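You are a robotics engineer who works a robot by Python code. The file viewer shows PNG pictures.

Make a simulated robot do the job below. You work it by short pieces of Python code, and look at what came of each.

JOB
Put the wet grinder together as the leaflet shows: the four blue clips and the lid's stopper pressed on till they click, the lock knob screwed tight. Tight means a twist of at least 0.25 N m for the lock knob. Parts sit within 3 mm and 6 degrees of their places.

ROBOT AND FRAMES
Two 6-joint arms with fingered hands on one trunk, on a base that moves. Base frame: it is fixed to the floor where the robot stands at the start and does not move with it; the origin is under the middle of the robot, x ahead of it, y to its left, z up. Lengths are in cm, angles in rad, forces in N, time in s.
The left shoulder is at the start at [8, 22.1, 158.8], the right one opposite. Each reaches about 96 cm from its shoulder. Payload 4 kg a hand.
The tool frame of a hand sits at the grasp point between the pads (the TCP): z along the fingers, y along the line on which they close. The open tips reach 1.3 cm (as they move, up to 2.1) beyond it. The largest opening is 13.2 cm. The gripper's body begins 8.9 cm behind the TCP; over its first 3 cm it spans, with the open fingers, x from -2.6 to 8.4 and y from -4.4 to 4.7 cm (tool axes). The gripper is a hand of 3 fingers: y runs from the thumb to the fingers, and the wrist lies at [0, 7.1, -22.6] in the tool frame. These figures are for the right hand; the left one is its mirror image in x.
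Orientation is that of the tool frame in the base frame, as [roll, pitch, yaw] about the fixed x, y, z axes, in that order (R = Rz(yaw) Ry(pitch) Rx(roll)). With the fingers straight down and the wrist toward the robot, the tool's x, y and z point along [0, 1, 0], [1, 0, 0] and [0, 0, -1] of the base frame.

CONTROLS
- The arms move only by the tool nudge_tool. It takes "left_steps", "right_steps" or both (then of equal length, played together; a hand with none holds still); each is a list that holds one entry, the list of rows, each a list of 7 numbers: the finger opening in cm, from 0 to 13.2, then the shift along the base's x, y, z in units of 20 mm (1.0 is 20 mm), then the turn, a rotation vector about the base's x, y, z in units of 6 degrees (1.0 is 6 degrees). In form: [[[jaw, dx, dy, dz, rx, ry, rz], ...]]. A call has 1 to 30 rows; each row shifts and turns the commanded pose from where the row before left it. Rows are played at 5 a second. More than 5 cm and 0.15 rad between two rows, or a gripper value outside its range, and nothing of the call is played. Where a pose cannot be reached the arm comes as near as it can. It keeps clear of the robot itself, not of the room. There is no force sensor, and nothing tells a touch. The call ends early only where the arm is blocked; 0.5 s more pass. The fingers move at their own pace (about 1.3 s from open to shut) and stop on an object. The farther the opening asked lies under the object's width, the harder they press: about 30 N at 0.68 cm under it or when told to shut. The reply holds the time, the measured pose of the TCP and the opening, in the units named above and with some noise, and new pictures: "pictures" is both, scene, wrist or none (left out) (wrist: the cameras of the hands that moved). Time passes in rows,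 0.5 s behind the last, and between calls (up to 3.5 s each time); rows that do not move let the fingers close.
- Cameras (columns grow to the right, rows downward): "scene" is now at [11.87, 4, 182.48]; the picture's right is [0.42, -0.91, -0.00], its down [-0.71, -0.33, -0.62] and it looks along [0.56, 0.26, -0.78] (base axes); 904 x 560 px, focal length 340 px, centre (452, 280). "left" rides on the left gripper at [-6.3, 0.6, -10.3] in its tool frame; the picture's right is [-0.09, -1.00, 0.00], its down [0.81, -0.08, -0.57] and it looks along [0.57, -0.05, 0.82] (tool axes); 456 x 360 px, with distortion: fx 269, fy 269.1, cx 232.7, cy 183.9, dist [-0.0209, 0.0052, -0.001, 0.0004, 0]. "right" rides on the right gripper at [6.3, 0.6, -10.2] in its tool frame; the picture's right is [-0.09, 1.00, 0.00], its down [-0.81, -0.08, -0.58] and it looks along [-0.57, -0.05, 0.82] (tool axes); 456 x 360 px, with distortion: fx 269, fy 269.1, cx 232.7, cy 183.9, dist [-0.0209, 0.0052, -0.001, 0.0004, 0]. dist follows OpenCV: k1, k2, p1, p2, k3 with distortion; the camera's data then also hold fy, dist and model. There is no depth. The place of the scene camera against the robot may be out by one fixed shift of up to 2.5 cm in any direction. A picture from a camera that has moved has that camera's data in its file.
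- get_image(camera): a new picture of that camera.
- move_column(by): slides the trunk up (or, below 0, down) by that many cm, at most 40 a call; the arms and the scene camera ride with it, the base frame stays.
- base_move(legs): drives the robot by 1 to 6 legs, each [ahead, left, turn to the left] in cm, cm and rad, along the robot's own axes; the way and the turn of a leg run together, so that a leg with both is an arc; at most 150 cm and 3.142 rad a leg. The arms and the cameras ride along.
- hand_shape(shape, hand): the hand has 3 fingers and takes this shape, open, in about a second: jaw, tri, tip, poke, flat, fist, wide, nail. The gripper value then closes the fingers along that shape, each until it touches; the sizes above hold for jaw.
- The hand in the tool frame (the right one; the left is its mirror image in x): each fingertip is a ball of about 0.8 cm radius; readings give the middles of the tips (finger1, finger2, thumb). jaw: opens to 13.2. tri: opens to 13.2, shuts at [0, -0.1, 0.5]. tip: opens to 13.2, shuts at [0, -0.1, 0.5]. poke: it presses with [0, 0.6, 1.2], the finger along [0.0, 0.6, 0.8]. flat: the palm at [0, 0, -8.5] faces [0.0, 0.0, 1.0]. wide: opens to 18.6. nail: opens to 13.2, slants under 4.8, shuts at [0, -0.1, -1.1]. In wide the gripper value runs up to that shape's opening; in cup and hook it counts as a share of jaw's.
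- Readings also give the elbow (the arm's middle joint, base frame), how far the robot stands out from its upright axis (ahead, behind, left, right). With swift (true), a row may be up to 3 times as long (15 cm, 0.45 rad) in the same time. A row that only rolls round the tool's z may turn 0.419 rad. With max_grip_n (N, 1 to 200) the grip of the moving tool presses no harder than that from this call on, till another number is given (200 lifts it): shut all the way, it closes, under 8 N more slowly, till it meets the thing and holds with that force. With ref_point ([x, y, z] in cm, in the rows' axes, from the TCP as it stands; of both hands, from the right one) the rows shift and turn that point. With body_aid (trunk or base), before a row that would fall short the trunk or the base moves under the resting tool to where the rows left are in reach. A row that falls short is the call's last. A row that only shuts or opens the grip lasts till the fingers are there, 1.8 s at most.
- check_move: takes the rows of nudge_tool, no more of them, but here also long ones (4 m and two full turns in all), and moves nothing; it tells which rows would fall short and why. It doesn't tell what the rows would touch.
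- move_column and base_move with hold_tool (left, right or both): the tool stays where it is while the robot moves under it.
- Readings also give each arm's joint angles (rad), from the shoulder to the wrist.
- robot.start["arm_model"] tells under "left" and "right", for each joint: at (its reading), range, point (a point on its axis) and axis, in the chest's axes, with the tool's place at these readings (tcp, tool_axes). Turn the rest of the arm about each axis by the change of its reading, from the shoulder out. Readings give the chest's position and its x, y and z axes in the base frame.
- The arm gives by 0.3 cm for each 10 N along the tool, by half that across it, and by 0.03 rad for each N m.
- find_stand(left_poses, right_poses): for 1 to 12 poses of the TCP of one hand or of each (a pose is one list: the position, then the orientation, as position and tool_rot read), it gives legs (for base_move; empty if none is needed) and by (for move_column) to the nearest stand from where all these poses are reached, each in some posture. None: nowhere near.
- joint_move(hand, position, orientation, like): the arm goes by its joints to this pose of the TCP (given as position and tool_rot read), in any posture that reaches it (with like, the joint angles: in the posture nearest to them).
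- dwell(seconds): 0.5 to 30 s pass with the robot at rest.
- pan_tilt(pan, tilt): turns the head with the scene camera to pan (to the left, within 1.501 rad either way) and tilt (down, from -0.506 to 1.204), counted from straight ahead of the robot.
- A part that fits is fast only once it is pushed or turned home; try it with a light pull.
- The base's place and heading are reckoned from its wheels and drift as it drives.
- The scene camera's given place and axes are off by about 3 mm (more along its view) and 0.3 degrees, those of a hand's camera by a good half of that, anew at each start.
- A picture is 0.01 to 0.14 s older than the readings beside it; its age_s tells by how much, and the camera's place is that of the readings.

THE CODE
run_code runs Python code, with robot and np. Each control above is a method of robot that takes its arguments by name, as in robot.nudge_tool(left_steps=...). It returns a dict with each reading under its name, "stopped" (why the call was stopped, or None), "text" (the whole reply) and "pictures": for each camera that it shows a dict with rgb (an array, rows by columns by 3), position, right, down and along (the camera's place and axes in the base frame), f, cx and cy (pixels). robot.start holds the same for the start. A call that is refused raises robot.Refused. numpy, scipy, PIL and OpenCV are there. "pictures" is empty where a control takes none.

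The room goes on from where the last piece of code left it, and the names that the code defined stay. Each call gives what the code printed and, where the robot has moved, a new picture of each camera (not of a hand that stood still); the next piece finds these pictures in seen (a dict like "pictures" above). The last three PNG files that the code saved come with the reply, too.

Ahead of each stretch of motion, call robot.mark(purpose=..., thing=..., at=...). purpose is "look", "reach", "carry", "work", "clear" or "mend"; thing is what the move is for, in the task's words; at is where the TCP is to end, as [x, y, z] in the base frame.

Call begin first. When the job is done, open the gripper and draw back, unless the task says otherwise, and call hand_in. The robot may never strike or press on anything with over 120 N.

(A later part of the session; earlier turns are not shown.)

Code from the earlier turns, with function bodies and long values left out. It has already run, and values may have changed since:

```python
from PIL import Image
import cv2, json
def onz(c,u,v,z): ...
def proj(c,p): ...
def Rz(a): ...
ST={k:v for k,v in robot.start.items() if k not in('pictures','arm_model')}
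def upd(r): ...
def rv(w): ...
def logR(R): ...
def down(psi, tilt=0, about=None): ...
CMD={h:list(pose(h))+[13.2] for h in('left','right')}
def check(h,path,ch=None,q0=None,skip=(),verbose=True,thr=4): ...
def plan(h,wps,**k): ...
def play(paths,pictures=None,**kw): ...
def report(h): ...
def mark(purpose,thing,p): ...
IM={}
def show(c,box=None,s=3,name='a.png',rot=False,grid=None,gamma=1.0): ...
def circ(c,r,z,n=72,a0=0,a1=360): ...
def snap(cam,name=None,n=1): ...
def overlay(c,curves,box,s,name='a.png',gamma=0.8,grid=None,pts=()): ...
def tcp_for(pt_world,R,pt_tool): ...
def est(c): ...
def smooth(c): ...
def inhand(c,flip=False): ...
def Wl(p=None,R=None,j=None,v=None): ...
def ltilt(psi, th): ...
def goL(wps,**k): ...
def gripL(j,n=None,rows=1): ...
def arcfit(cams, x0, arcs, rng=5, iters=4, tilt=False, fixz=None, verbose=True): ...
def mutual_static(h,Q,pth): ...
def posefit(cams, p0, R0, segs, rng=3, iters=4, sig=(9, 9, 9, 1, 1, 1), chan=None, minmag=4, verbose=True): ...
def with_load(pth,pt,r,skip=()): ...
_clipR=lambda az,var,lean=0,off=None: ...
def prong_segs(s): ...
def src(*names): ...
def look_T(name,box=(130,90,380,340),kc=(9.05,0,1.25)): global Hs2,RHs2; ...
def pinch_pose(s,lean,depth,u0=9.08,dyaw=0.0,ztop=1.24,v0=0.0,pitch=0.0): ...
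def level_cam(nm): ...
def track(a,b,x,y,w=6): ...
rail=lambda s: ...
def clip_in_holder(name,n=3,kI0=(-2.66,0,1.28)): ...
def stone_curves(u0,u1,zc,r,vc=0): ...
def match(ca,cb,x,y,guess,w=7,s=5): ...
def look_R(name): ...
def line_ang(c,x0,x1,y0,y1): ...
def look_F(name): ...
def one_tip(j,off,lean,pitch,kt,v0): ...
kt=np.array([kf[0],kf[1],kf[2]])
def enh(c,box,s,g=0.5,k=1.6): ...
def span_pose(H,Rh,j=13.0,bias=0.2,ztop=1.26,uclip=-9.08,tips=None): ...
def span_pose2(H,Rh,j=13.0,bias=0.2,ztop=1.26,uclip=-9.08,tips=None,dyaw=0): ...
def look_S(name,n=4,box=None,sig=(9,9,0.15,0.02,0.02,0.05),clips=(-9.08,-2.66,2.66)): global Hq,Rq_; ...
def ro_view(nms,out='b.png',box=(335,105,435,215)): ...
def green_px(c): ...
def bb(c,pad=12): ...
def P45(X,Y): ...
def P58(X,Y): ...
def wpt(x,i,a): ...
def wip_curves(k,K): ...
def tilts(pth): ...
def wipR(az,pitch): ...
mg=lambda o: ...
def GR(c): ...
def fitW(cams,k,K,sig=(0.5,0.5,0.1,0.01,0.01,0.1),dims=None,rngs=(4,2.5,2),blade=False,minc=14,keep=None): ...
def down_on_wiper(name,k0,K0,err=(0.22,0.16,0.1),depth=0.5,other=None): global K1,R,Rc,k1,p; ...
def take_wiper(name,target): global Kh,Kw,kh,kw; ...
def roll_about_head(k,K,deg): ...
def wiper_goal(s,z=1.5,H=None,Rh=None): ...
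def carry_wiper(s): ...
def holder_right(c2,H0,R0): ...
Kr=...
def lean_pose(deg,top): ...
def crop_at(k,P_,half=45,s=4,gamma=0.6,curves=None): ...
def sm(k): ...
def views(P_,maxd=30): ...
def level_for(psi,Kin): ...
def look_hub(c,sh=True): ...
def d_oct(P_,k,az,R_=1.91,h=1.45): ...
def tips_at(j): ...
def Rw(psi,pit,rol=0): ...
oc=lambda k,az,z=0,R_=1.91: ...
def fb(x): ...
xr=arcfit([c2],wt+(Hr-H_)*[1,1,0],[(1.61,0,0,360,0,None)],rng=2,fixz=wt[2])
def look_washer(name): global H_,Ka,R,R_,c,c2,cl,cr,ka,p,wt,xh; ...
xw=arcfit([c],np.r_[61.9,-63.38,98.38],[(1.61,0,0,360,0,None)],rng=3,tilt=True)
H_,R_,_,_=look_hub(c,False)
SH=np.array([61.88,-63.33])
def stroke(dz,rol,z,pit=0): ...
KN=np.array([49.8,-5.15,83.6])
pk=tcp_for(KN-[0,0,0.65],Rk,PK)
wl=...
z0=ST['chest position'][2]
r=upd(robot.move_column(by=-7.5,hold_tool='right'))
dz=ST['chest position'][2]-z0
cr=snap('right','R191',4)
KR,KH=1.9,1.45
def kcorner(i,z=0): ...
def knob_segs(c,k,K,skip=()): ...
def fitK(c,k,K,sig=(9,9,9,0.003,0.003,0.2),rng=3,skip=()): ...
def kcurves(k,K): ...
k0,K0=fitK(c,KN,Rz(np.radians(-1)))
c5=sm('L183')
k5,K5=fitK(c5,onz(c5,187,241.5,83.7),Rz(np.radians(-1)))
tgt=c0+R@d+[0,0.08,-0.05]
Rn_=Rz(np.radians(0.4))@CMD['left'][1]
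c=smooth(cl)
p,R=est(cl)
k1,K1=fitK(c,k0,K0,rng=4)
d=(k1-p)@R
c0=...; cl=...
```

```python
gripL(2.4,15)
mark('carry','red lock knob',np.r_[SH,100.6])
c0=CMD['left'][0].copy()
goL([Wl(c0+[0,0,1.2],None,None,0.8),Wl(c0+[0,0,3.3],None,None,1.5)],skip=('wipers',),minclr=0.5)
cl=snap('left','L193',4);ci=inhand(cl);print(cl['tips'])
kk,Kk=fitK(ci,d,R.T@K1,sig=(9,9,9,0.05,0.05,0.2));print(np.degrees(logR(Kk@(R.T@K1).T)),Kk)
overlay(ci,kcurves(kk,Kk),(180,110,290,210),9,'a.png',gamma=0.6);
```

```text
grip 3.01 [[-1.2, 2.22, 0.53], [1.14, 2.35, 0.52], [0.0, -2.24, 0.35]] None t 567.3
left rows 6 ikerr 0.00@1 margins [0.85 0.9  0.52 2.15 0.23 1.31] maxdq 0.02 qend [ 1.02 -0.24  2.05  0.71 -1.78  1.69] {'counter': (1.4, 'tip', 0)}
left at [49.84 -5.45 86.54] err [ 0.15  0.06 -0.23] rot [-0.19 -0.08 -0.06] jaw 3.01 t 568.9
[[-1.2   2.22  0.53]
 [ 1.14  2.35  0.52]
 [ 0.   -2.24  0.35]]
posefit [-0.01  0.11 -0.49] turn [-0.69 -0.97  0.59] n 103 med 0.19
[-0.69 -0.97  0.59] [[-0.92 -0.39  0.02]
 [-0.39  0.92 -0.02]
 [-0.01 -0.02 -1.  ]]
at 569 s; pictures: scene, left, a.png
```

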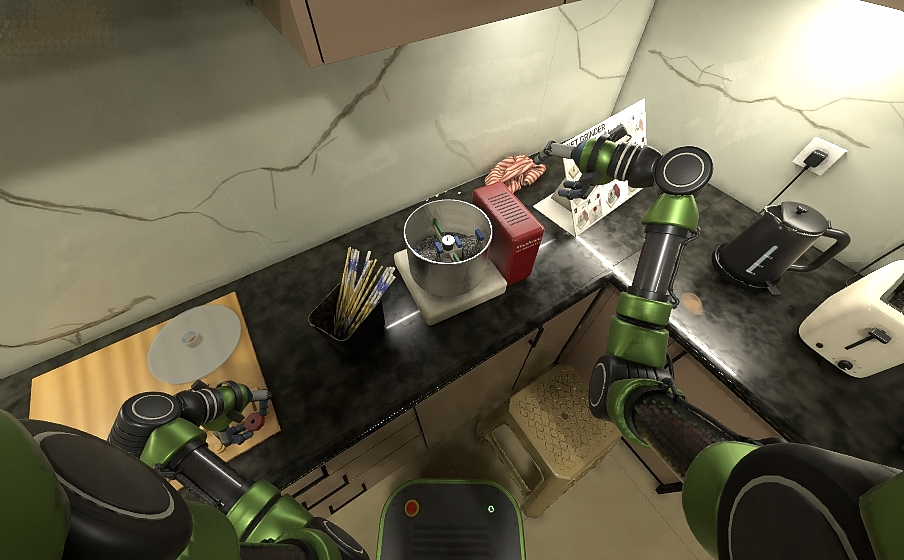

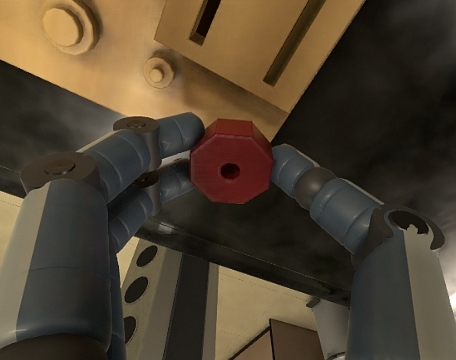

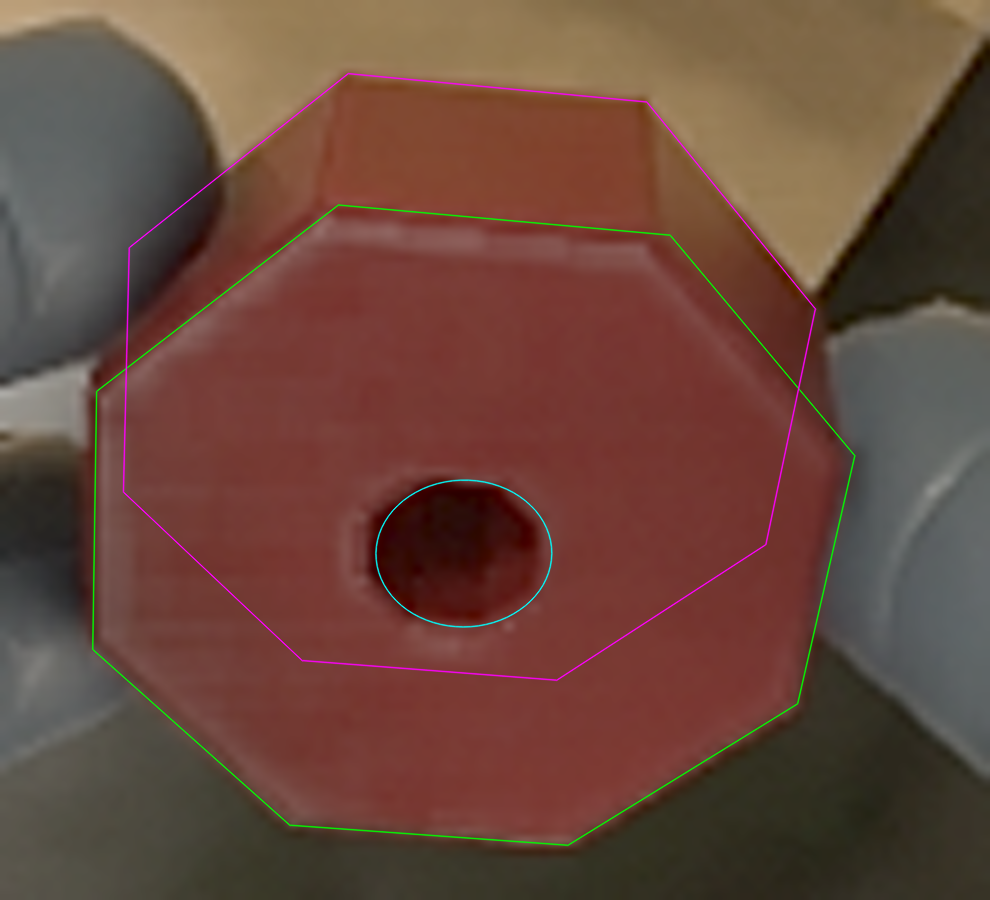

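```python
def knob_in_hand(cl,k,K,show_=None):
    ci=inhand(cl);sg=[(a,b,0,None) for a,b,s_,ch in knob_segs(ci,k,K)]
    hole=[((0.42*np.cos(t),0.42*np.sin(t),0),(0.42*np.cos(t+0.45),0.42*np.sin(t+0.45),0),0,(1,0,0)) for t in np.arange(0,6.28,0.45)]
    sg=[(a,b,0,(1,-0.3,0)) for a,b,s_,ch in sg]
    k,K=posefit([ci],k,K,sg+hole,rng=2,sig=(9,9,9,0.05,0.05,0.2),minmag=2)
    if show_: overlay(ci,kcurves(k,K),(180,110,290,210),9,show_,gamma=0.6)
    return k,K
kk,Kk=knob_in_hand(cl,kk,Kk,'a.png');print(kk,Kk[:,2])
Rg=level_for(112,Kk);print(np.degrees(logR(down(112).T@Rg)))
hov=tcp_for(np.r_[SH,99.8+1.0+KH],Rg,kk)-[0.2,0.15,-0.1]
c0=CMD['left'][0].copy()
wl=[Wl(c0+[3,-3,7],ltilt(113,-8)),Wl((62,-20,108),ltilt(113,-12)),Wl((62,-46,108),ltilt(112,-5)),Wl(hov+[0,2.5,3.8],Rg),Wl(hov,Rg,None,1.5)]
pth=plan('left',wl);Q,e,w=check('left',pth,thr=5);print(mutual_static('left',Q,pth),tilts(pth));with_load(pth,kk+Kk@[0,0,-0.7],2.0,skip=())
```

```text
posefit [-0.01  0.15 -0.49] turn [ 2.65 -0.3  -1.47] n 171 med 0.20
[-0.01  0.15 -0.49] [ 0.02  0.03 -1.  ]
[-1.7   1.36 -0.  ]
left rows 25 ikerr 0.00@4 margins [0.86 0.9  0.25 2.15 0.18 0.15] maxdq 0.13 qend [-0.28  0.71  1.21  0.22 -1.29  2.85] {'wipers': (2.7, 'tip', 0), 'cup': (3.4, 'tip', 8), 'gdrum': (2.9, 'tip', 18), 'shaft': (0.8, 'tip', 24)}
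(np.float64(14.1), 'wrist', 'tip', 24) [ 1.  8. 10. 11.  8.  5.  1.  2.  2.]
load {'counter': 4.3, 'cup': 3.0, 'shaft': -0.4, 'gdrum': 2.3, 'wipers': 2.2}
at 569 s; pictures: a.png
```

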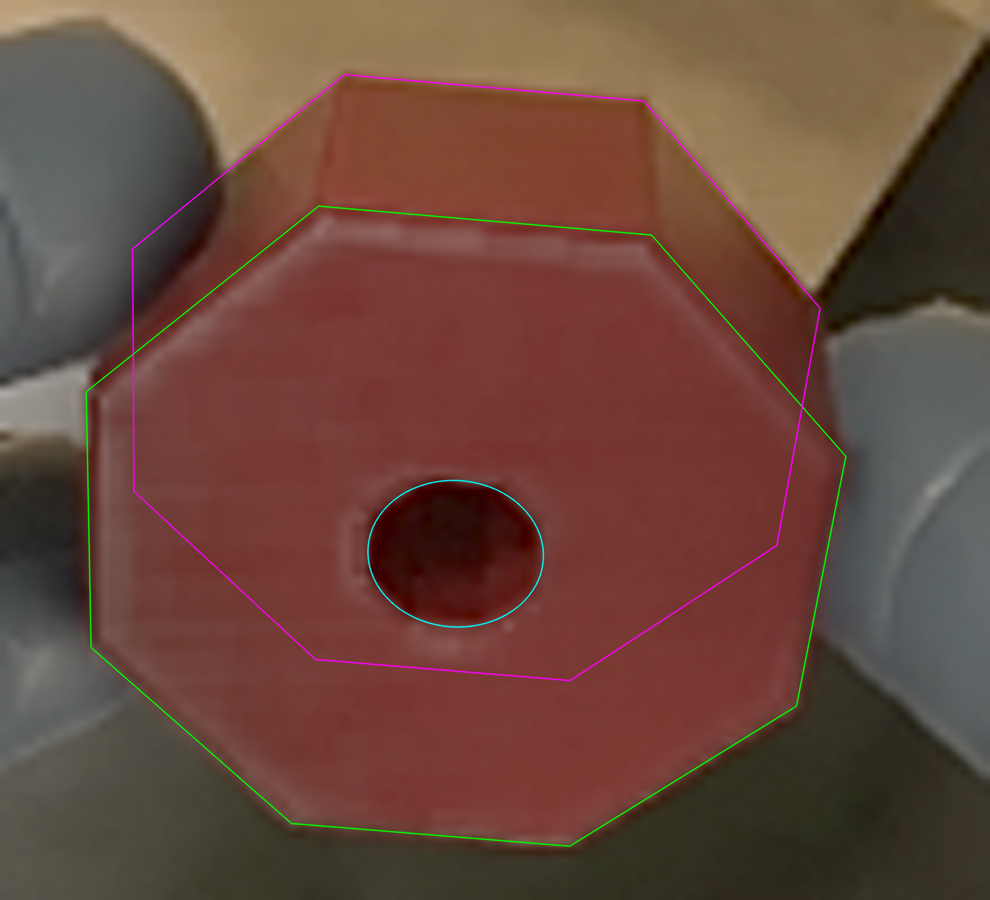

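```python
goL(wl,skip=('shaft',),minclr=1.2)
cl=snap('left','L194',4);cr=snap('right','R194',4);c=smooth(cl);c2=smooth(cr);p,R=est(cl)
kk,Kk=knob_in_hand(cl,kk,Kk);print(kk,Kk[:,2],cl['tips'])
Image.fromarray(np.hstack([show(cl,(160,30,310,210),5,None,gamma=0.7,grid=20)[:900],show(cr,(175,145,255,235),10,None,gamma=0.7,grid=10)])).save('a.png')
```

```text
left rows 25 ikerr 0.00@4 margins [0.86 0.9  0.25 2.15 0.18 0.15] maxdq 0.13 qend [-0.28  0.71  1.21  0.22 -1.29  2.85] {'wipers': (2.7, 'tip', 0), 'cup': (3.4, 'tip', 8), 'gdrum': (2.9, 'tip', 18)}
left at [ 61.99 -63.6  101.71] err [ 0.27  0.01 -0.15] rot [-0.24 -0.21 -0.17] jaw 2.94 t 575.0
posefit [-0.05  0.06 -0.46] turn [-0.19  0.68 -0.02] n 171 med 0.17
[-0.05  0.06 -0.46] [ 0.01  0.03 -1.  ] [[-1.2   2.22  0.53]
 [ 1.18  2.3   0.46]
 [ 0.   -2.17  0.37]]
at 575 s; pictures: scene, left, a.png
```

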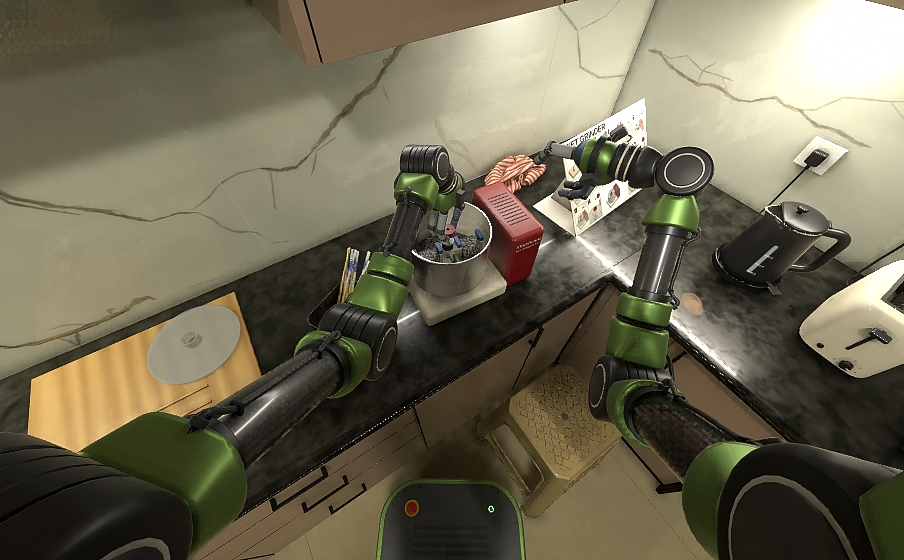

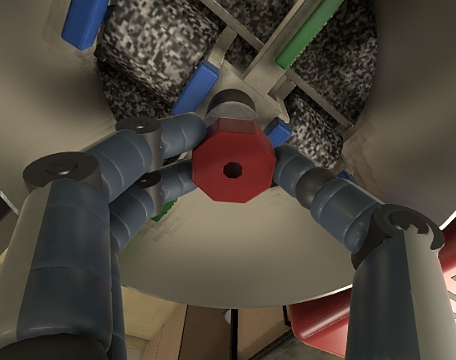

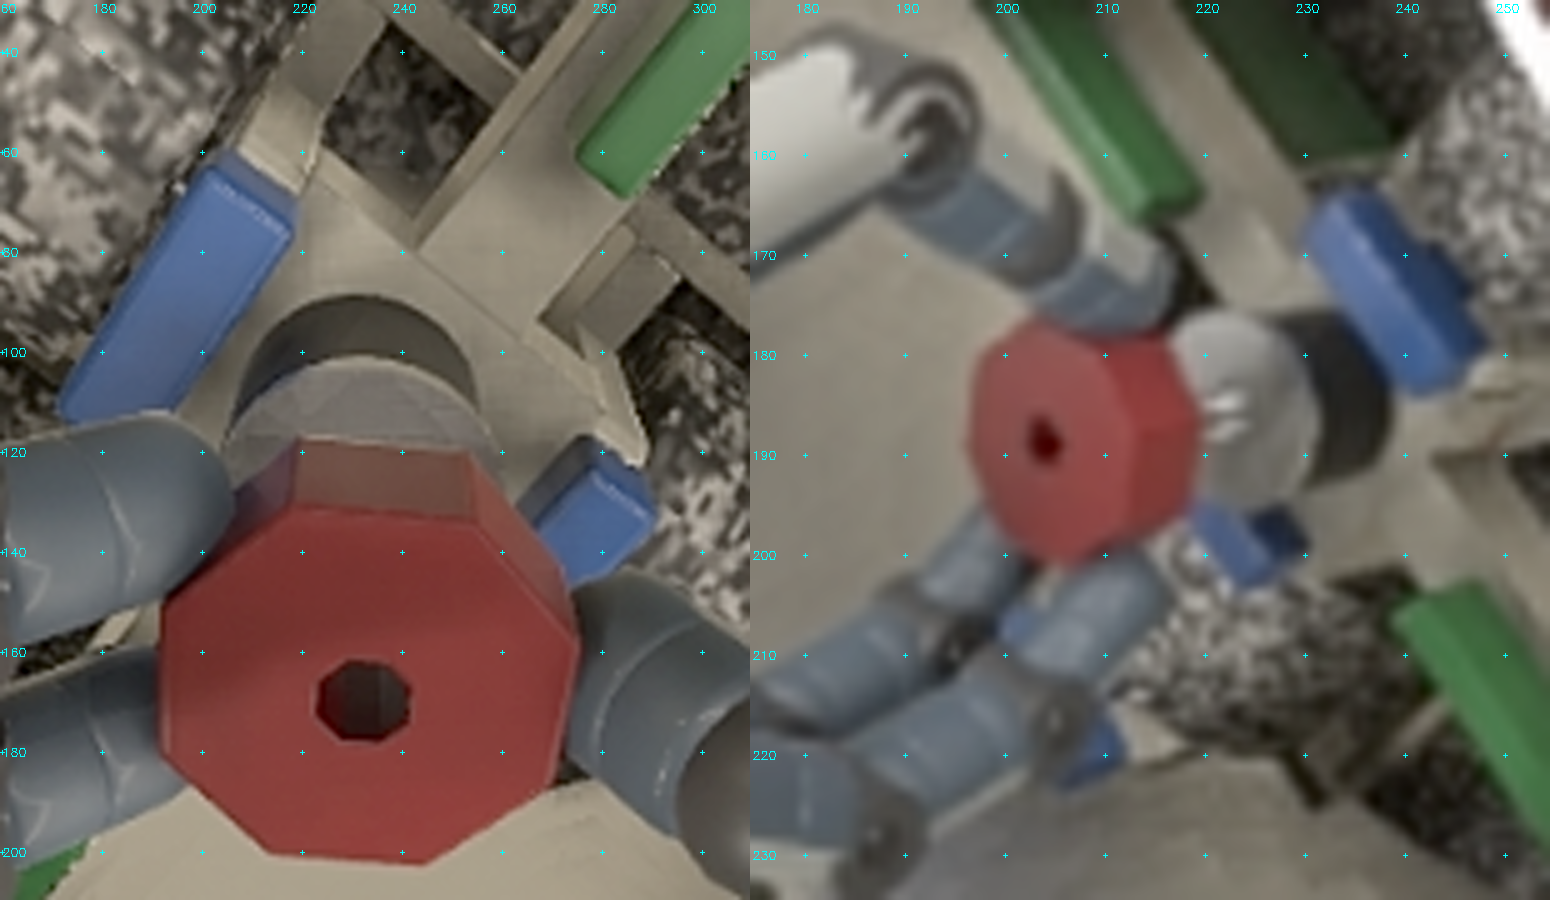

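```python
def look_knob(name=None,plot=True):
    global cl,cr,c,c2,p,R,kk,Kk,kt,kbm,H_,R_,xw,xr,Kr
    if name:
        cl=snap('left','L'+name,4);cr=snap('right','R'+name,4);c=smooth(cl);c2=smooth(cr);p,R=est(cl);kk,Kk=knob_in_hand(cl,kk,Kk)
    kt=p+R@kk;kbm=kt+R@Kk@[0,0,-KH];az=np.degrees(np.arctan2(R[1,1],R[0,1]))-90
    H_,R_,_,_=look_hub(c,False)
    xw=arcfit([c],np.r_[H_[:2],98.27],[(1.61,-0.27,az-55,az+55,0,None)],rng=3,fixz=98.27)
    print('knob top',kt,'bottom-hub',kbm-H_,'bottom-washer',kbm-xw[:3],'axis',(R@Kk)[:,2],'err',p-CMD['left'][0])
    xr,Kr=posefit([c2],kt+[0.05,0.25,0],R@Kk,[(a,b,0,(1,-1,0)) for a,b,s_,ch in knob_segs(c2,kt,R@Kk)],rng=2,sig=(9,9,0.01,0.003,0.003,0.003),minmag=2)
    xw2=arcfit([c2],np.r_[61.9,-63.1,98.27],[(1.61,-0.27,190,290,0,None)],rng=2,fixz=98.27);print('right: knob-washer',xr-xw2[:3])
    if plot: Image.fromarray(np.hstack([overlay(c,kcurves(kt,R@Kk)+[circ(xw,1.61,98.0)],(190,85,280,205),7,None,gamma=0.7),overlay(c2,kcurves(xr,Kr)[:2]+[circ(xw2,1.61,98.27),np.array([xr,xr-[0,0,4]])],(190,160,250,220),14,None,gamma=0.7)])).save('a.png')
look_knob()
```

```text
posefit [ 61.89 -63.29  95.82] turn [-0.   -0.    0.45] n 61 med 0.16
arcfit [ 61.89 -63.32  98.27] tilt [-0.  0.] [27] med 0.10
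knob top [ 61.99 -63.42 102.18] bottom-hub [ 0.1  -0.14  4.91] bottom-washer [ 0.09 -0.11  2.46] axis [0.01 0.   1.  ] err [ 0.24  0.12 -0.14]
posefit [ 61.87 -63.42 102.18] turn [ 0. -0. -0.] n 32 med 0.25
arcfit [ 61.7  -63.27  98.27] tilt [ 0. -0.] [25] med 0.14
right: knob-washer [ 0.17 -0.15  3.91]
at 575 s; pictures: a.png
```

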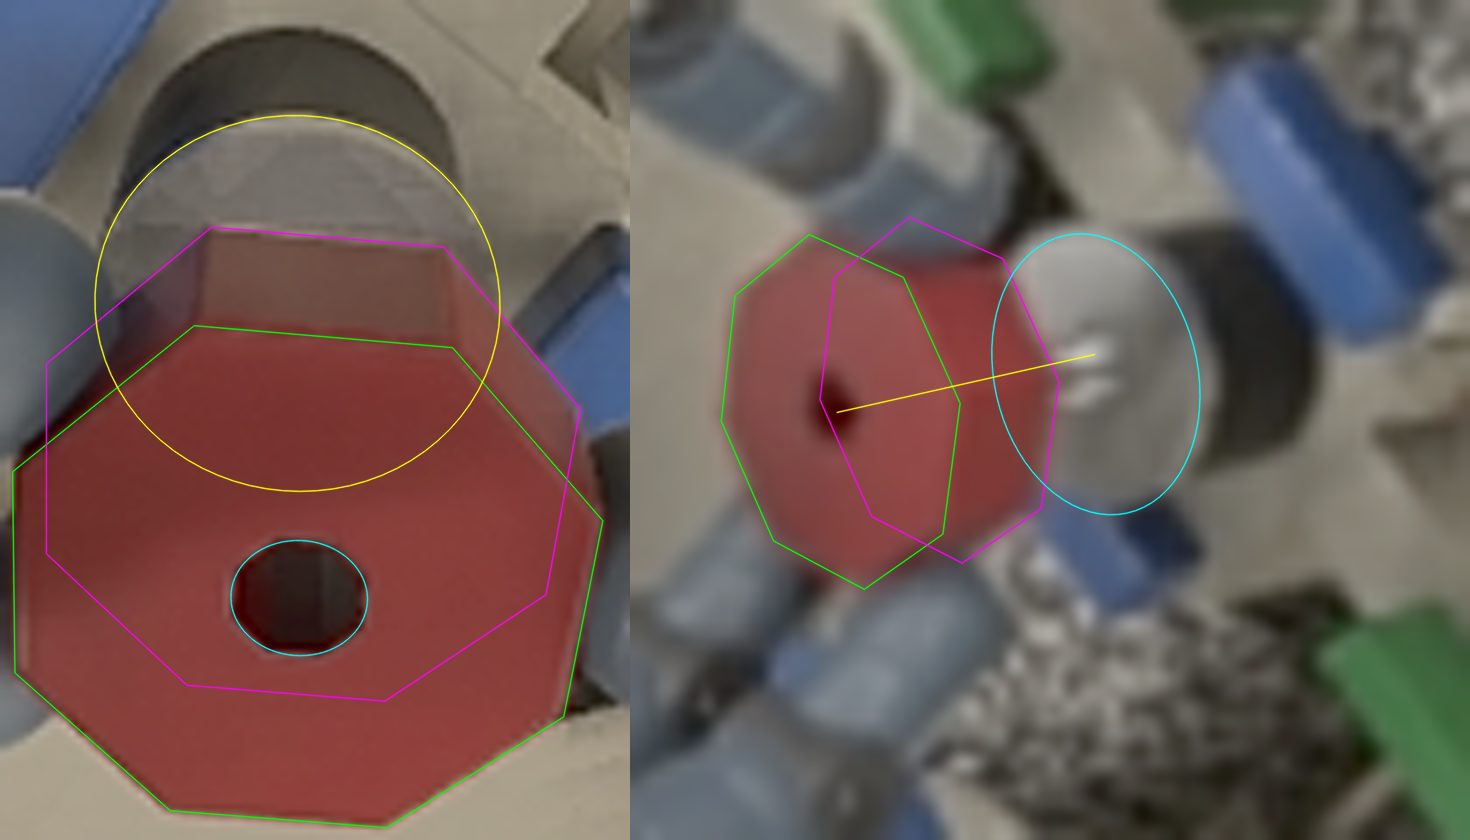

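```python
c0=CMD['left'][0].copy()+[-0.11,0.11,0]
goL([Wl(c0-[0,0,0.6],None,None,0.7),Wl(c0-[0,0,1.35],None,None,0.4)],skip=('shaft',),minclr=1.2)
look_knob('195')
```

```text
left rows 6 ikerr 0.00@0 margins [1.59 1.46 1.17 2.64 0.72 0.16] maxdq 0.01 qend [-0.28  0.69  1.21  0.22 -1.26  2.84] {}
left at [ 61.84 -63.37 100.34] err [ 0.23  0.13 -0.17] rot [-0.24 -0.21 -0.17] jaw 2.93 t 576.3
posefit [-0.07  0.09 -0.53] turn [-0.01 -1.89  0.  ] n 169 med 0.20
posefit [ 61.89 -63.32  95.82] turn [-0.    0.    0.61] n 63 med 0.09
arcfit [ 61.89 -63.33  98.27] tilt [-0.  0.] [26] med 0.17
knob top [ 61.87 -63.33 100.83] bottom-hub [0.02 0.01 3.56] bottom-washer [0.02 0.01 1.11] axis [-0.02 -0.01  1.  ] err [ 0.22  0.07 -0.21]
posefit [ 61.71 -63.35 100.83] turn [-0.  0. -0.] n 31 med 0.28
arcfit [ 61.77 -63.37  98.27] tilt [-0. -0.] [24] med 0.24
right: knob-washer [-0.06  0.03  2.56]
at 576 s; pictures: scene, left, a.png
```

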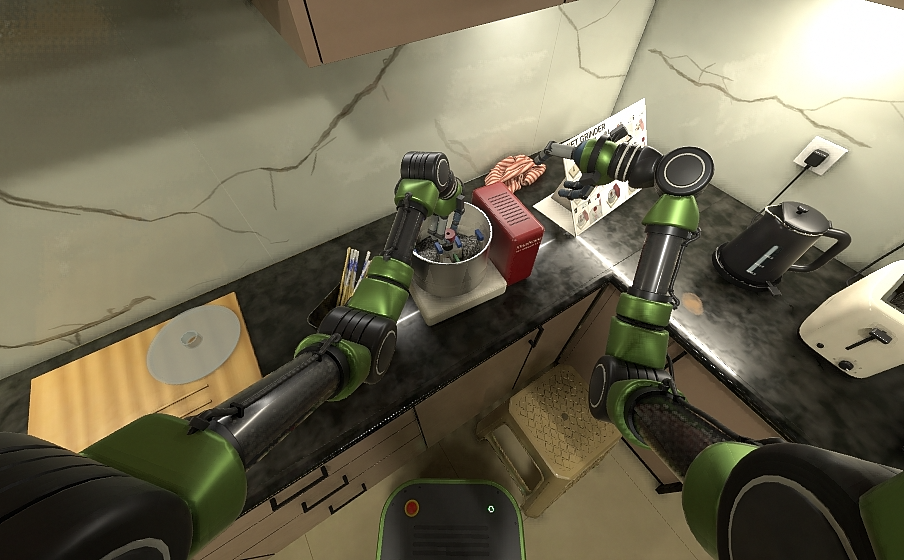

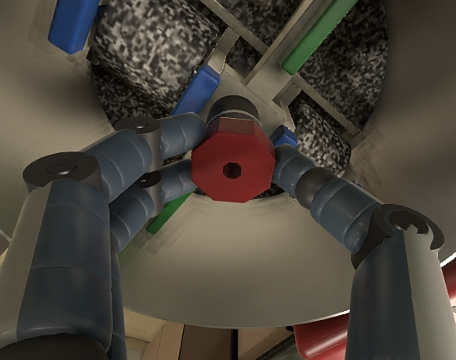

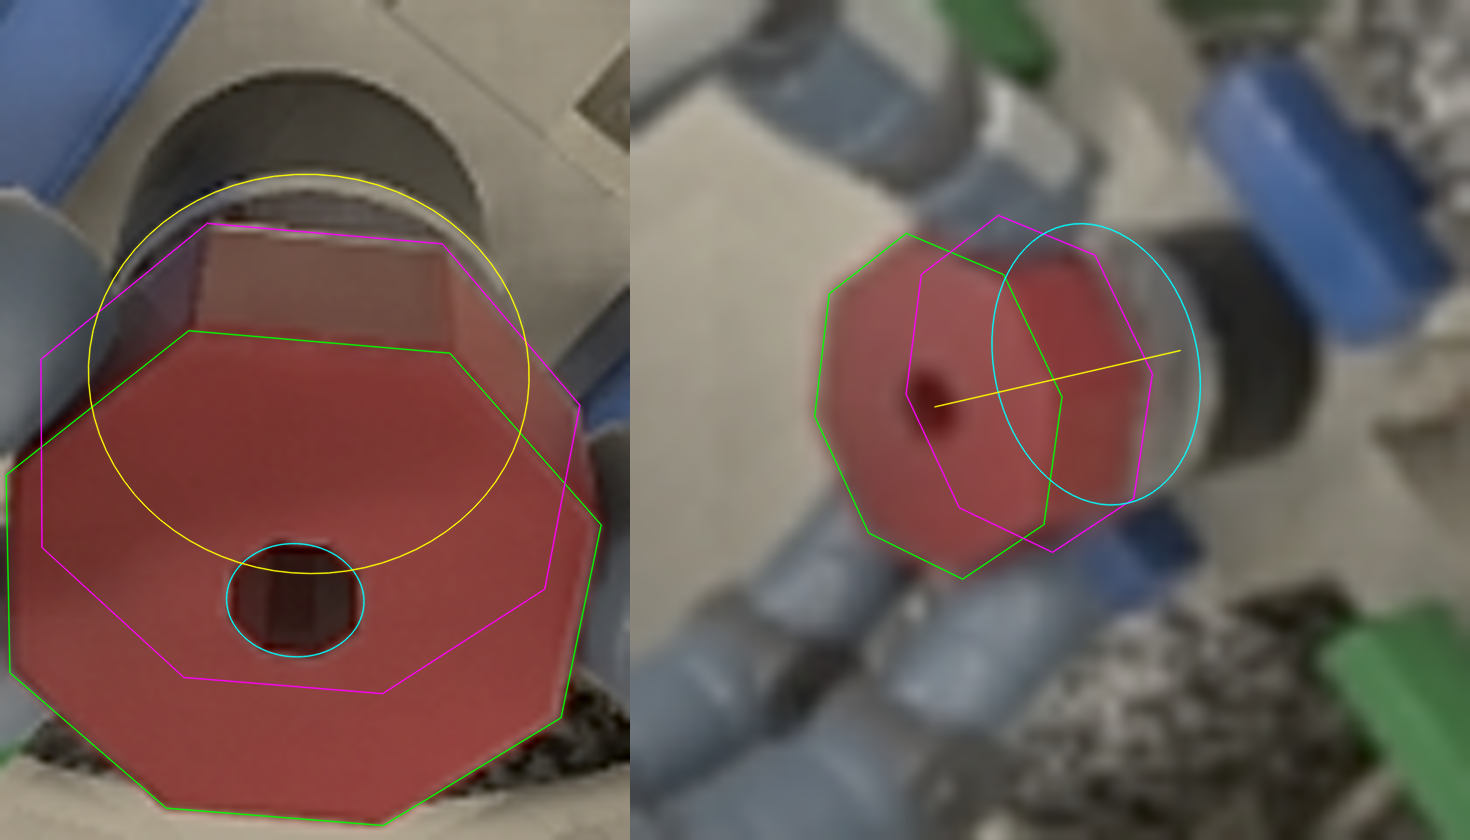

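```python
c0=CMD['left'][0].copy()
goL([Wl(c0-[0,0,0.6],None,None,0.4)],skip=('shaft',),minclr=1.2)
look_knob('196');print(cl['tips'])
```

```text
left rows 3 ikerr 0.00@0 margins [1.59 1.48 1.16 2.64 0.75 0.16] maxdq 0.01 qend [-0.28  0.69  1.2   0.22 -1.25  2.84] {}
left at [ 61.84 -63.45 100.29] err [0.23 0.05 0.38] rot [-0.32 -0.3  -0.23] jaw 2.93 t 577.1
posefit [-0.07  0.09 -0.58] turn [-0.21  0.2   0.32] n 166 med 0.19
posefit [ 61.89 -63.28  95.82] turn [-0.01 -0.01  0.61] n 62 med 0.09
arcfit [ 61.89 -63.28  98.27] tilt [-0.  0.] [27] med 0.12
knob top [ 61.89 -63.27 100.89] bottom-hub [0.04 0.02 3.62] bottom-washer [0.03 0.02 1.17] axis [-0.02 -0.01  1.  ] err [0.24 0.13 0.41]
posefit [ 61.77 -63.27 100.89] turn [ 0. -0. -0.] n 31 med 0.22
arcfit [ 61.84 -63.23  98.27] tilt [-0. -0.] [24] med 0.25
right: knob-washer [-0.07 -0.04  2.62]
[[-1.2   2.22  0.53]
 [ 1.18  2.3   0.46]
 [ 0.   -2.17  0.37]]
at 577 s; pictures: scene, a.png
```

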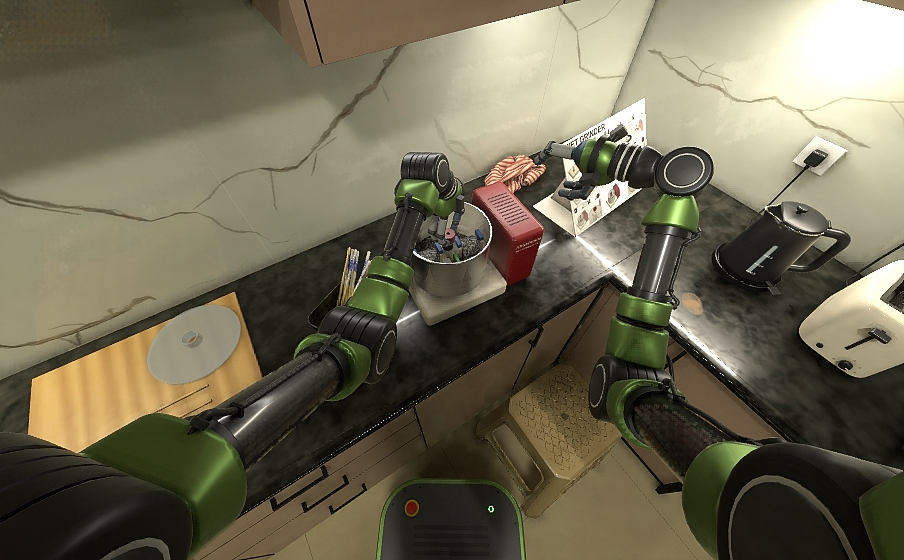

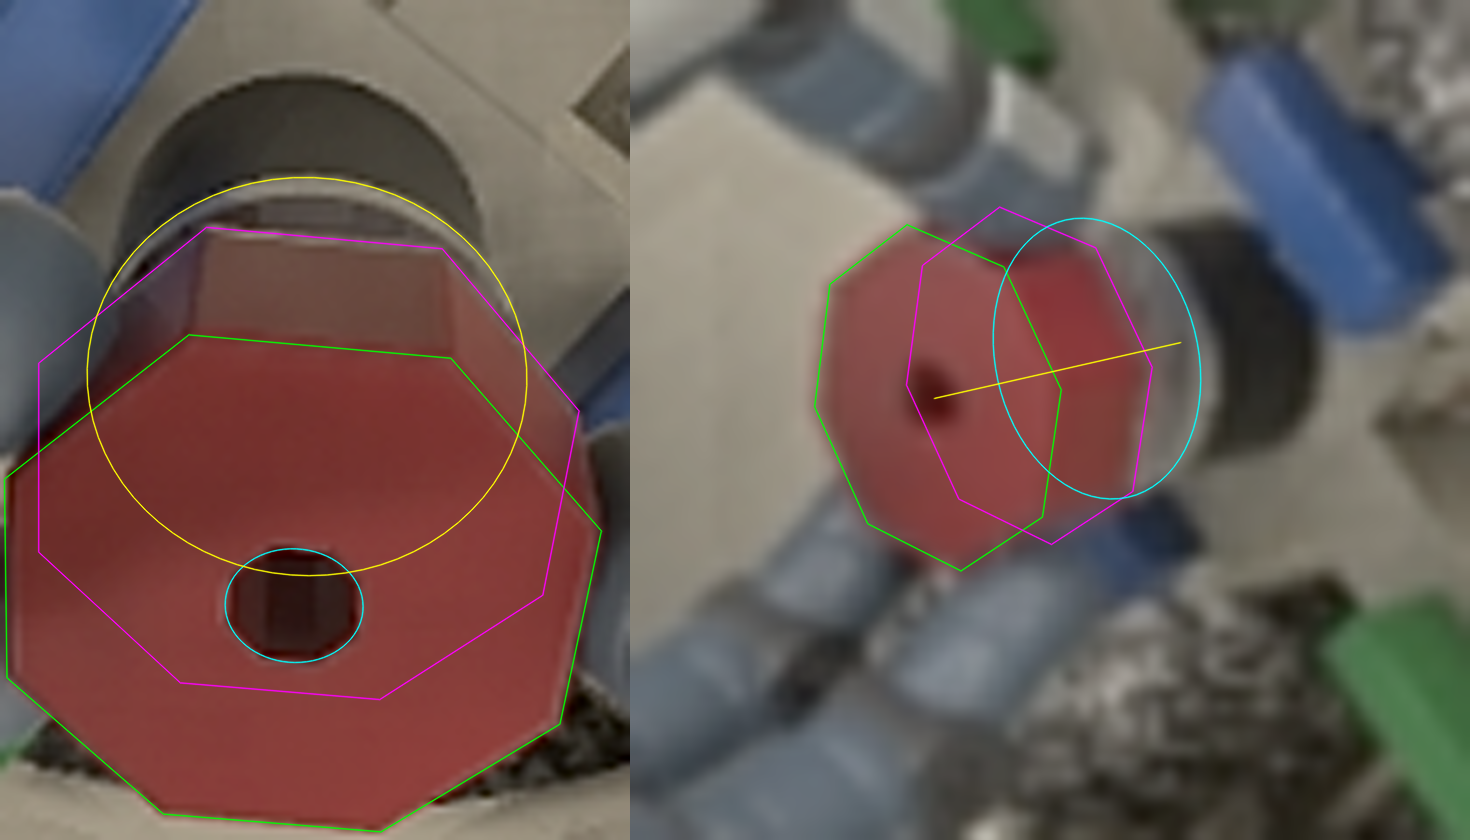

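```python
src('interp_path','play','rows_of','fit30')
def turn_path(deg,dz,pt,n=None,j=None,R_end=None):
    c0,R0,j0=CMD['left'];n=n or int(np.ceil(abs(np.radians(deg))/0.14));a=c0+R0@pt;out=[]
    for i in range(1,n+1):
        f=i/n;R_=Rz(np.radians(deg*f))@R0
        if R_end is not None: R_=rv(f*logR(R_end@(Rz(np.radians(deg))@R0).T))@R_
        out.append((a+[0,0,dz*f]-R_@pt,R_,j0 if j is None else j))
    return out
mark('work','red lock knob',np.r_[SH,100.2])
c0,R0,j0=CMD['left'];pre=[(c0+[0,0,0.3],R0,j0)]
sv=[c0.copy(),R0.copy(),j0];CMD['left'][0]=c0+[0,0,0.3];pth=pre+turn_path(-90,-0.05,kk+Kk@[0,0,-0.7]);CMD['left'][0]=sv[0]
Q,e,w=check('left',pth,skip=('shaft',),thr=5);print(mutual_static('left',Q,pth))
assert e<0.1
play({'left':pth})
look_knob('197');print(cl['tips'],'knob yaw',np.degrees(np.arctan2((R@Kk)[1,0],(R@Kk)[0,0])))
```

```text
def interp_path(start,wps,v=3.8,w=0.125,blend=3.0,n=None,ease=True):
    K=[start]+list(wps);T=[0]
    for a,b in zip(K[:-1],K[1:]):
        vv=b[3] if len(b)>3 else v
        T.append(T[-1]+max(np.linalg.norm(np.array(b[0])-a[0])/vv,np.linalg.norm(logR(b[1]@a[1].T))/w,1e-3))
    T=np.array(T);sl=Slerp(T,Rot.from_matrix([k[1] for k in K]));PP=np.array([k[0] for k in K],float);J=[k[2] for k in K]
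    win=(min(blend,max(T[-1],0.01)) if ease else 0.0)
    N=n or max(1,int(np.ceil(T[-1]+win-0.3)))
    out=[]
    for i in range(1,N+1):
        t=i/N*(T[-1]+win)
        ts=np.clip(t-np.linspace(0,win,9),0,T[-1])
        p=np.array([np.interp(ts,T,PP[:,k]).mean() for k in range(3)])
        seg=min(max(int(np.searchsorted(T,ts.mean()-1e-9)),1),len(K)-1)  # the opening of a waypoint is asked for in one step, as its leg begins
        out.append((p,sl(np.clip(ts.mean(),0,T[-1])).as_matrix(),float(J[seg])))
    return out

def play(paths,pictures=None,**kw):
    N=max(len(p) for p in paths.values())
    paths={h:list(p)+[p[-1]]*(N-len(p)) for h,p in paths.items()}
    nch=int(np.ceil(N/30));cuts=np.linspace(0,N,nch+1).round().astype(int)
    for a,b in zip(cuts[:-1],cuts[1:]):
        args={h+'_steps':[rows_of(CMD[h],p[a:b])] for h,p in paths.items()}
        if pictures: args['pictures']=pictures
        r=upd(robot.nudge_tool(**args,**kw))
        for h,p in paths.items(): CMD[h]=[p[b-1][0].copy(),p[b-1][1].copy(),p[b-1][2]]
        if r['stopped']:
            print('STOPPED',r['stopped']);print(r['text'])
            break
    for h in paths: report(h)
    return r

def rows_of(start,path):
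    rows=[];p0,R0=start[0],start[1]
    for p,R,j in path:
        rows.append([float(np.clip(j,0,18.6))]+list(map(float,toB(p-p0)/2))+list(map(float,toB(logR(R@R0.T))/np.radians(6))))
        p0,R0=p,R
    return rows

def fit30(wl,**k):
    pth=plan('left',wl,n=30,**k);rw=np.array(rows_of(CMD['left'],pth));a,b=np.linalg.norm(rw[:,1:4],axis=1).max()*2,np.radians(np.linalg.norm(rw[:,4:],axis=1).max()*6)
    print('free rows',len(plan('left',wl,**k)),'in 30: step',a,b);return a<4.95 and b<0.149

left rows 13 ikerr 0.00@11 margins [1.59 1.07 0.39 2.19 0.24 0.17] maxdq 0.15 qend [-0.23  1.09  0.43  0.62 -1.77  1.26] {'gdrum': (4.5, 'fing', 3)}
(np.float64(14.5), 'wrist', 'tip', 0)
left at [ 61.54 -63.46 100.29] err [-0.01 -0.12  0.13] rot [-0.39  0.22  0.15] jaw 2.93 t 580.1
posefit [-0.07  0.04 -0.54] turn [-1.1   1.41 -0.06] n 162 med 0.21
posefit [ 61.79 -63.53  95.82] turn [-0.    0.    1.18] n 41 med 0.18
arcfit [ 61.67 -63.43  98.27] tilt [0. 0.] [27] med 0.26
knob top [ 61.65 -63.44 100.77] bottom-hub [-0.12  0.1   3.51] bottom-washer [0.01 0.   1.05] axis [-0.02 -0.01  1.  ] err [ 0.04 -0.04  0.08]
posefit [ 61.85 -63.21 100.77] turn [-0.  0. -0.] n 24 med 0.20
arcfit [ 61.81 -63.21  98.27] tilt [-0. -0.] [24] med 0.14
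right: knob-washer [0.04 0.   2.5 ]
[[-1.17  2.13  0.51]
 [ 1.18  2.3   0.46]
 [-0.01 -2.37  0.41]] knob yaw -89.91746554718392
at 580 s; pictures: scene, left, a.png
```

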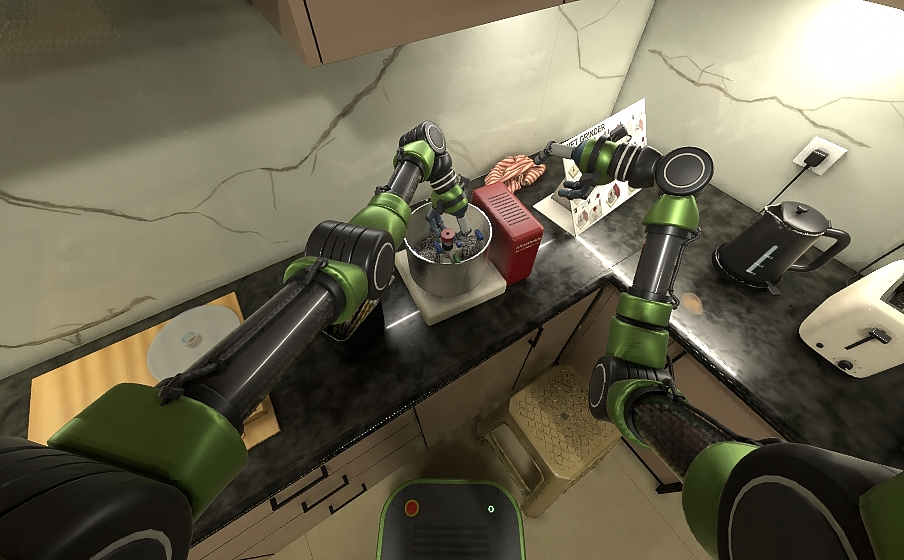

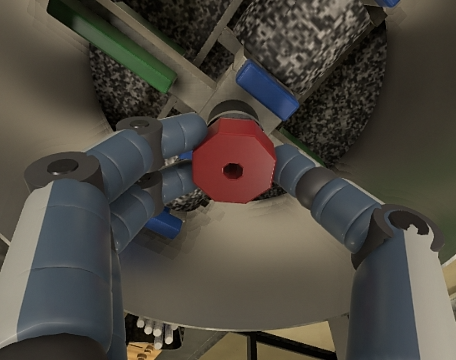

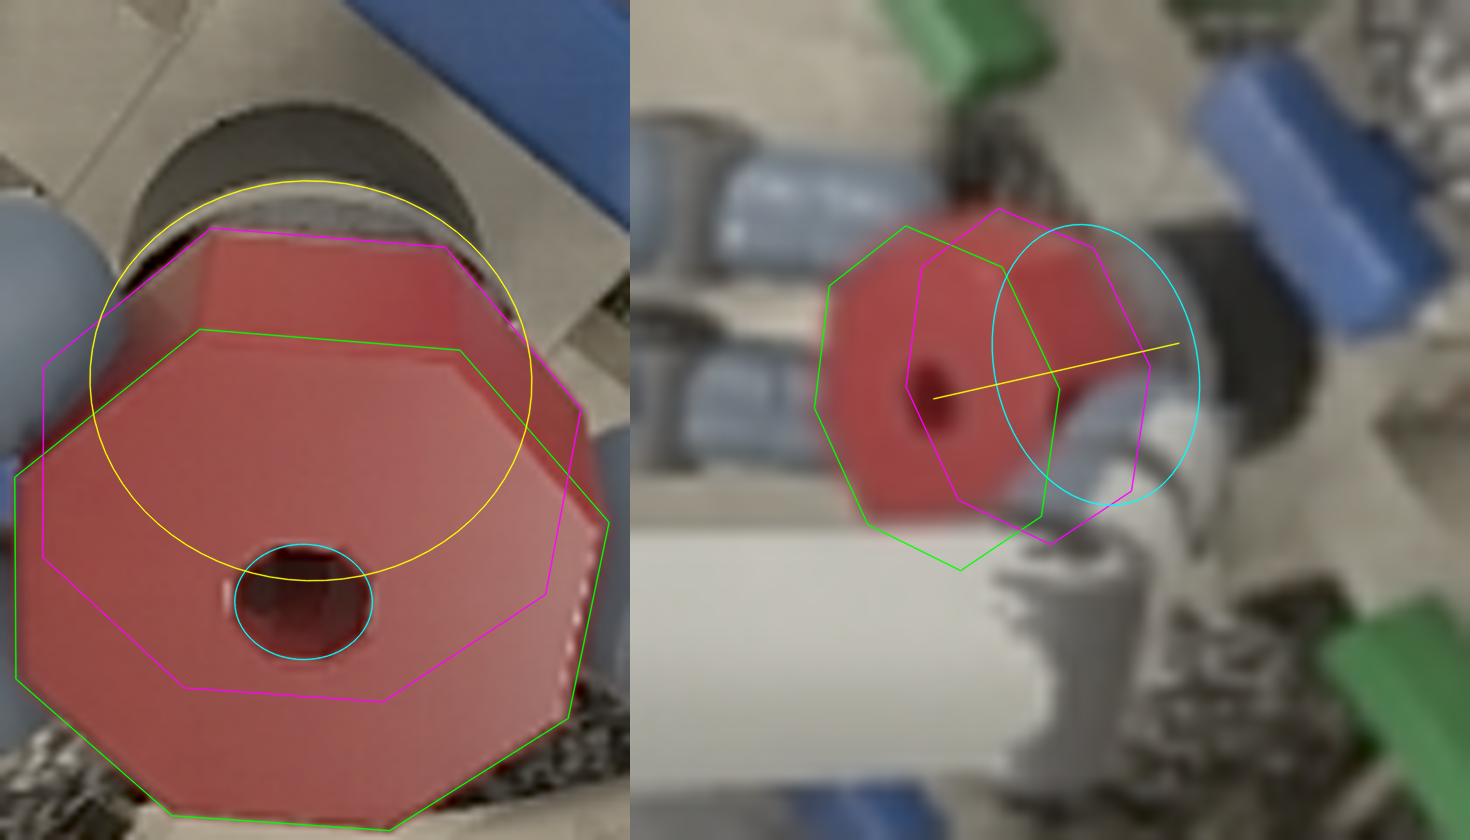

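```python
def big(im,box,s=8): x0,y0,x1,y1=box;return cv2.resize(im[y0:y1,x0:x1].astype(np.float32),None,fx=s,fy=s,interpolation=cv2.INTER_CUBIC)
def shift_of(ref,im,box,m=4,s=8):
    x0,y0,x1,y1=box;T=big(ref,box,s);S=big(im,(x0-m,y0-m,x1+m,y1+m),s);r=cv2.matchTemplate(S,T,cv2.TM_CCOEFF_NORMED);j,i=np.unravel_index(r.argmax(),r.shape)
    def sub(a,b,c): return 0.5*(a-c)/(a-2*b+c)
    di=sub(*r[j,i-1:i+2]) if 0<i<r.shape[1]-1 else 0;dj=sub(*r[j-1:j+2,i]) if 0<j<r.shape[0]-1 else 0
    return np.array([i+di,j+dj])/s-m,r.max()
def hole_px(im,u,v,rad=4):
    g=big(im,(int(u)-6,int(v)-6,int(u)+7,int(v)+7))[...,0];yy,xx=np.mgrid[:g.shape[0],:g.shape[1]];X=(xx+0.5)/8-0.5+int(u)-6;Y=(yy+0.5)/8-0.5+int(v)-6
    for _ in range(4):
        m=np.hypot(X-u,Y-v)<rad;bg=np.median(g[(np.hypot(X-u,Y-v)>rad-0.6)&m]);w=np.clip(bg-g-0.25*(bg-g[m].min()),0,None)*m;u,v=(w*X).sum()/w.sum(),(w*Y).sum()/w.sum()
    return np.array([u,v])
def knob_h(name,u0=211.3,v0=188):
    ref=IM['R196']['rgb'];im=IM[name]['rgb'];s1,q1=shift_of(ref,im,(232,158,252,186));h=hole_px(im,u0+s1[0],v0+s1[1])-s1
    cc=smooth(IM['R196']);a=proj(cc,np.array([[61.8,-63.25,100.85],[61.8,-63.25,99.85]]));d=a[1]-a[0]
    return h,float((h-HP0)@d/(d@d)) if 'HP0' in globals() else 0,round(q1,3),d
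HP0=knob_h('R196')[0]
for n in('R195','R196','R197'): print(n,knob_h(n))
Image.fromarray(np.hstack([show(IM['R4'],(0,55,80,135),10,None,rot=True),show(IM['R4'],(150,15,260,95),10,None,rot=True)])).save('a.png')
```

```text
R195 (array([210.9 , 187.84]), -0.015499856851824858, np.float32(0.981), array([ 4.63, -1.05]))
R196 (array([210.97, 187.79]), 0.0, np.float32(0.999), array([ 4.63, -1.05]))
R197 (array([211.18, 187.88]), 0.039161344539685415, np.float32(0.976), array([ 4.63, -1.05]))
at 580 s; pictures: a.png
```

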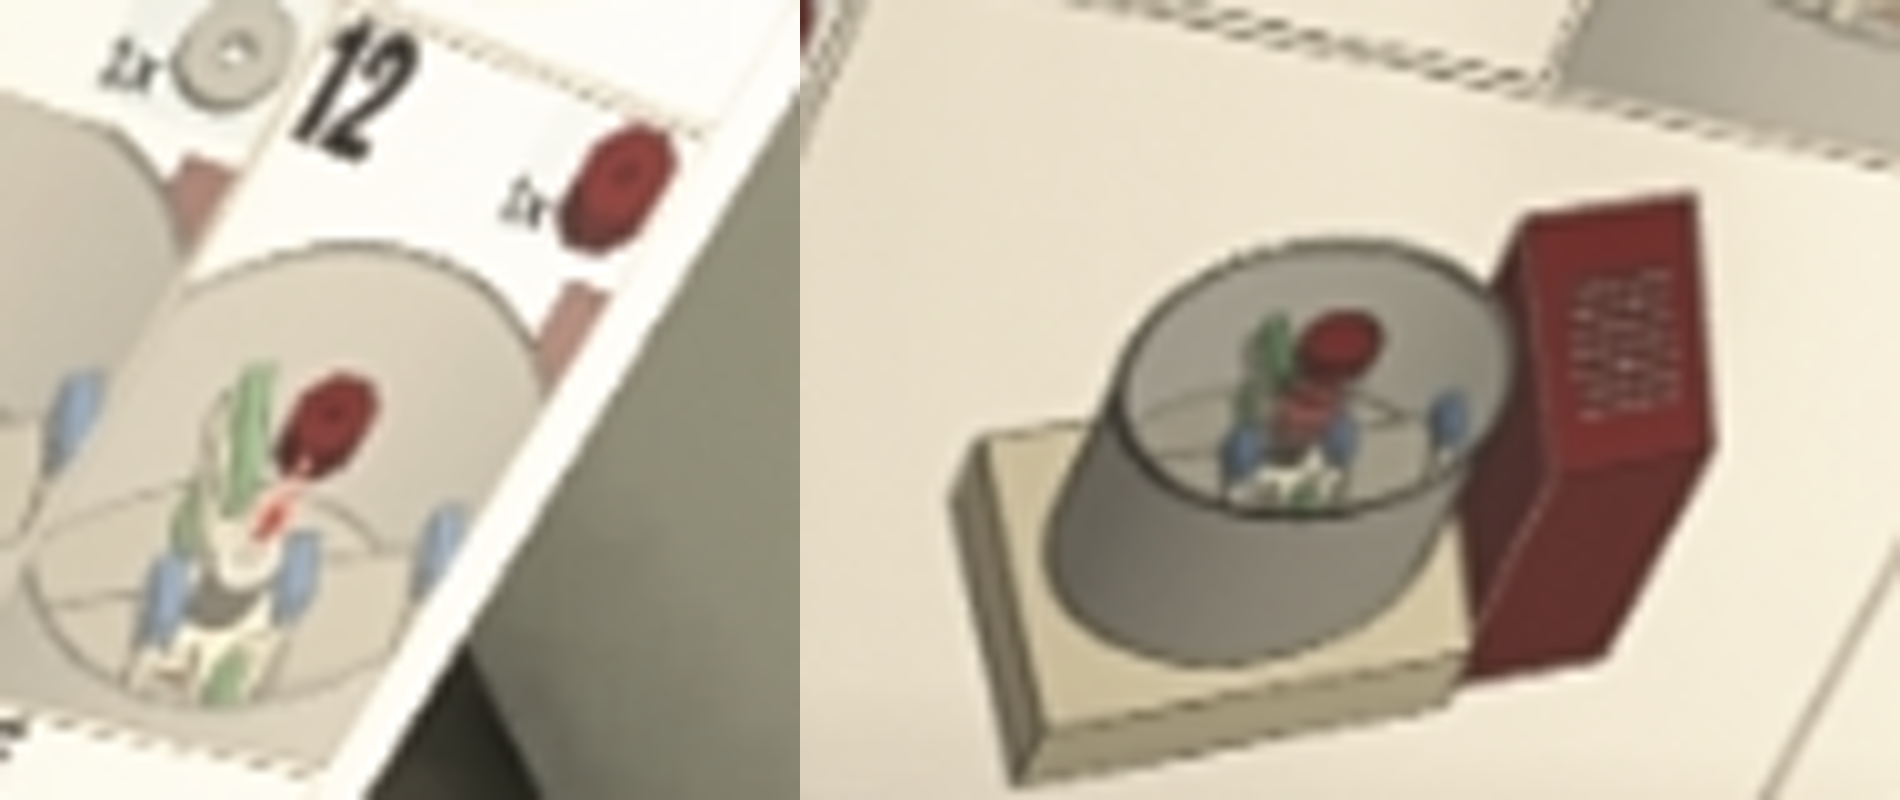

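```python
def roll_rows(p0,psi0,psi1,j,n=5):
    w=np.sin(np.pi*(np.arange(n)+1.0)/(n+1.0))**0.8;f=np.cumsum(w)/w.sum();return [(np.array(p0,float),down(psi0+(psi1-psi0)*a),j) for a in f]
print(CMD['left'][0],np.degrees(np.abs(np.diff([112]+[np.degrees(np.arctan2(r[1][1,1],r[1][0,1])) for r in roll_rows((0,0,0),112,22,4)])))/57.3)
PKN=np.array([61.58,-63.44,100.62])
c0,R0,j0=CMD['left']
pth=[(c0.copy(),R0.copy(),4.3),(PKN.copy(),down(22),4.3)]+roll_rows(PKN,22,112,4.3)
check('left',pth,skip=('shaft',),thr=5)
play({'left':pth})
cl=snap('left','L198',3);cr=snap('right','R198',4);c=smooth(cl);p,R=est(cl)
k_,K_=knob_in_hand(cl,np.array([0,0,-0.25]),Kk,'a.png');print('knob in tool',k_,K_[:,2],'yaw',np.degrees(np.arctan2((R@K_)[1,0],(R@K_)[0,0])),knob_h('R198'))
```

```text
[ 61.55 -63.33 100.16] [13.15 20.4  22.89 20.4  13.15]
left rows 7 ikerr 0.00@5 margins [1.59 1.08 0.4  2.16 0.21 0.17] maxdq 0.38 qend [-0.28  0.67  1.24  0.21 -1.24  2.83] {'gdrum': (4.1, 'fing', 0)}
left at [ 61.89 -63.27 100.5 ] err [ 0.31  0.17 -0.12] rot [-0.15 -0.18 -0.05] jaw 4.36 t 582.9
posefit [-0.07 -0.03 -0.38] turn [-0.61 -0.32 -1.19] n 168 med 0.22
knob in tool [-0.07 -0.03 -0.38] [ 0.02 -0.01 -1.  ] yaw 1.180011193551085 (array([210.96, 187.72]), 0.0010393304490088678, np.float32(0.978), array([ 4.63, -1.05]))
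at 583 s; pictures: scene, left, a.png
```

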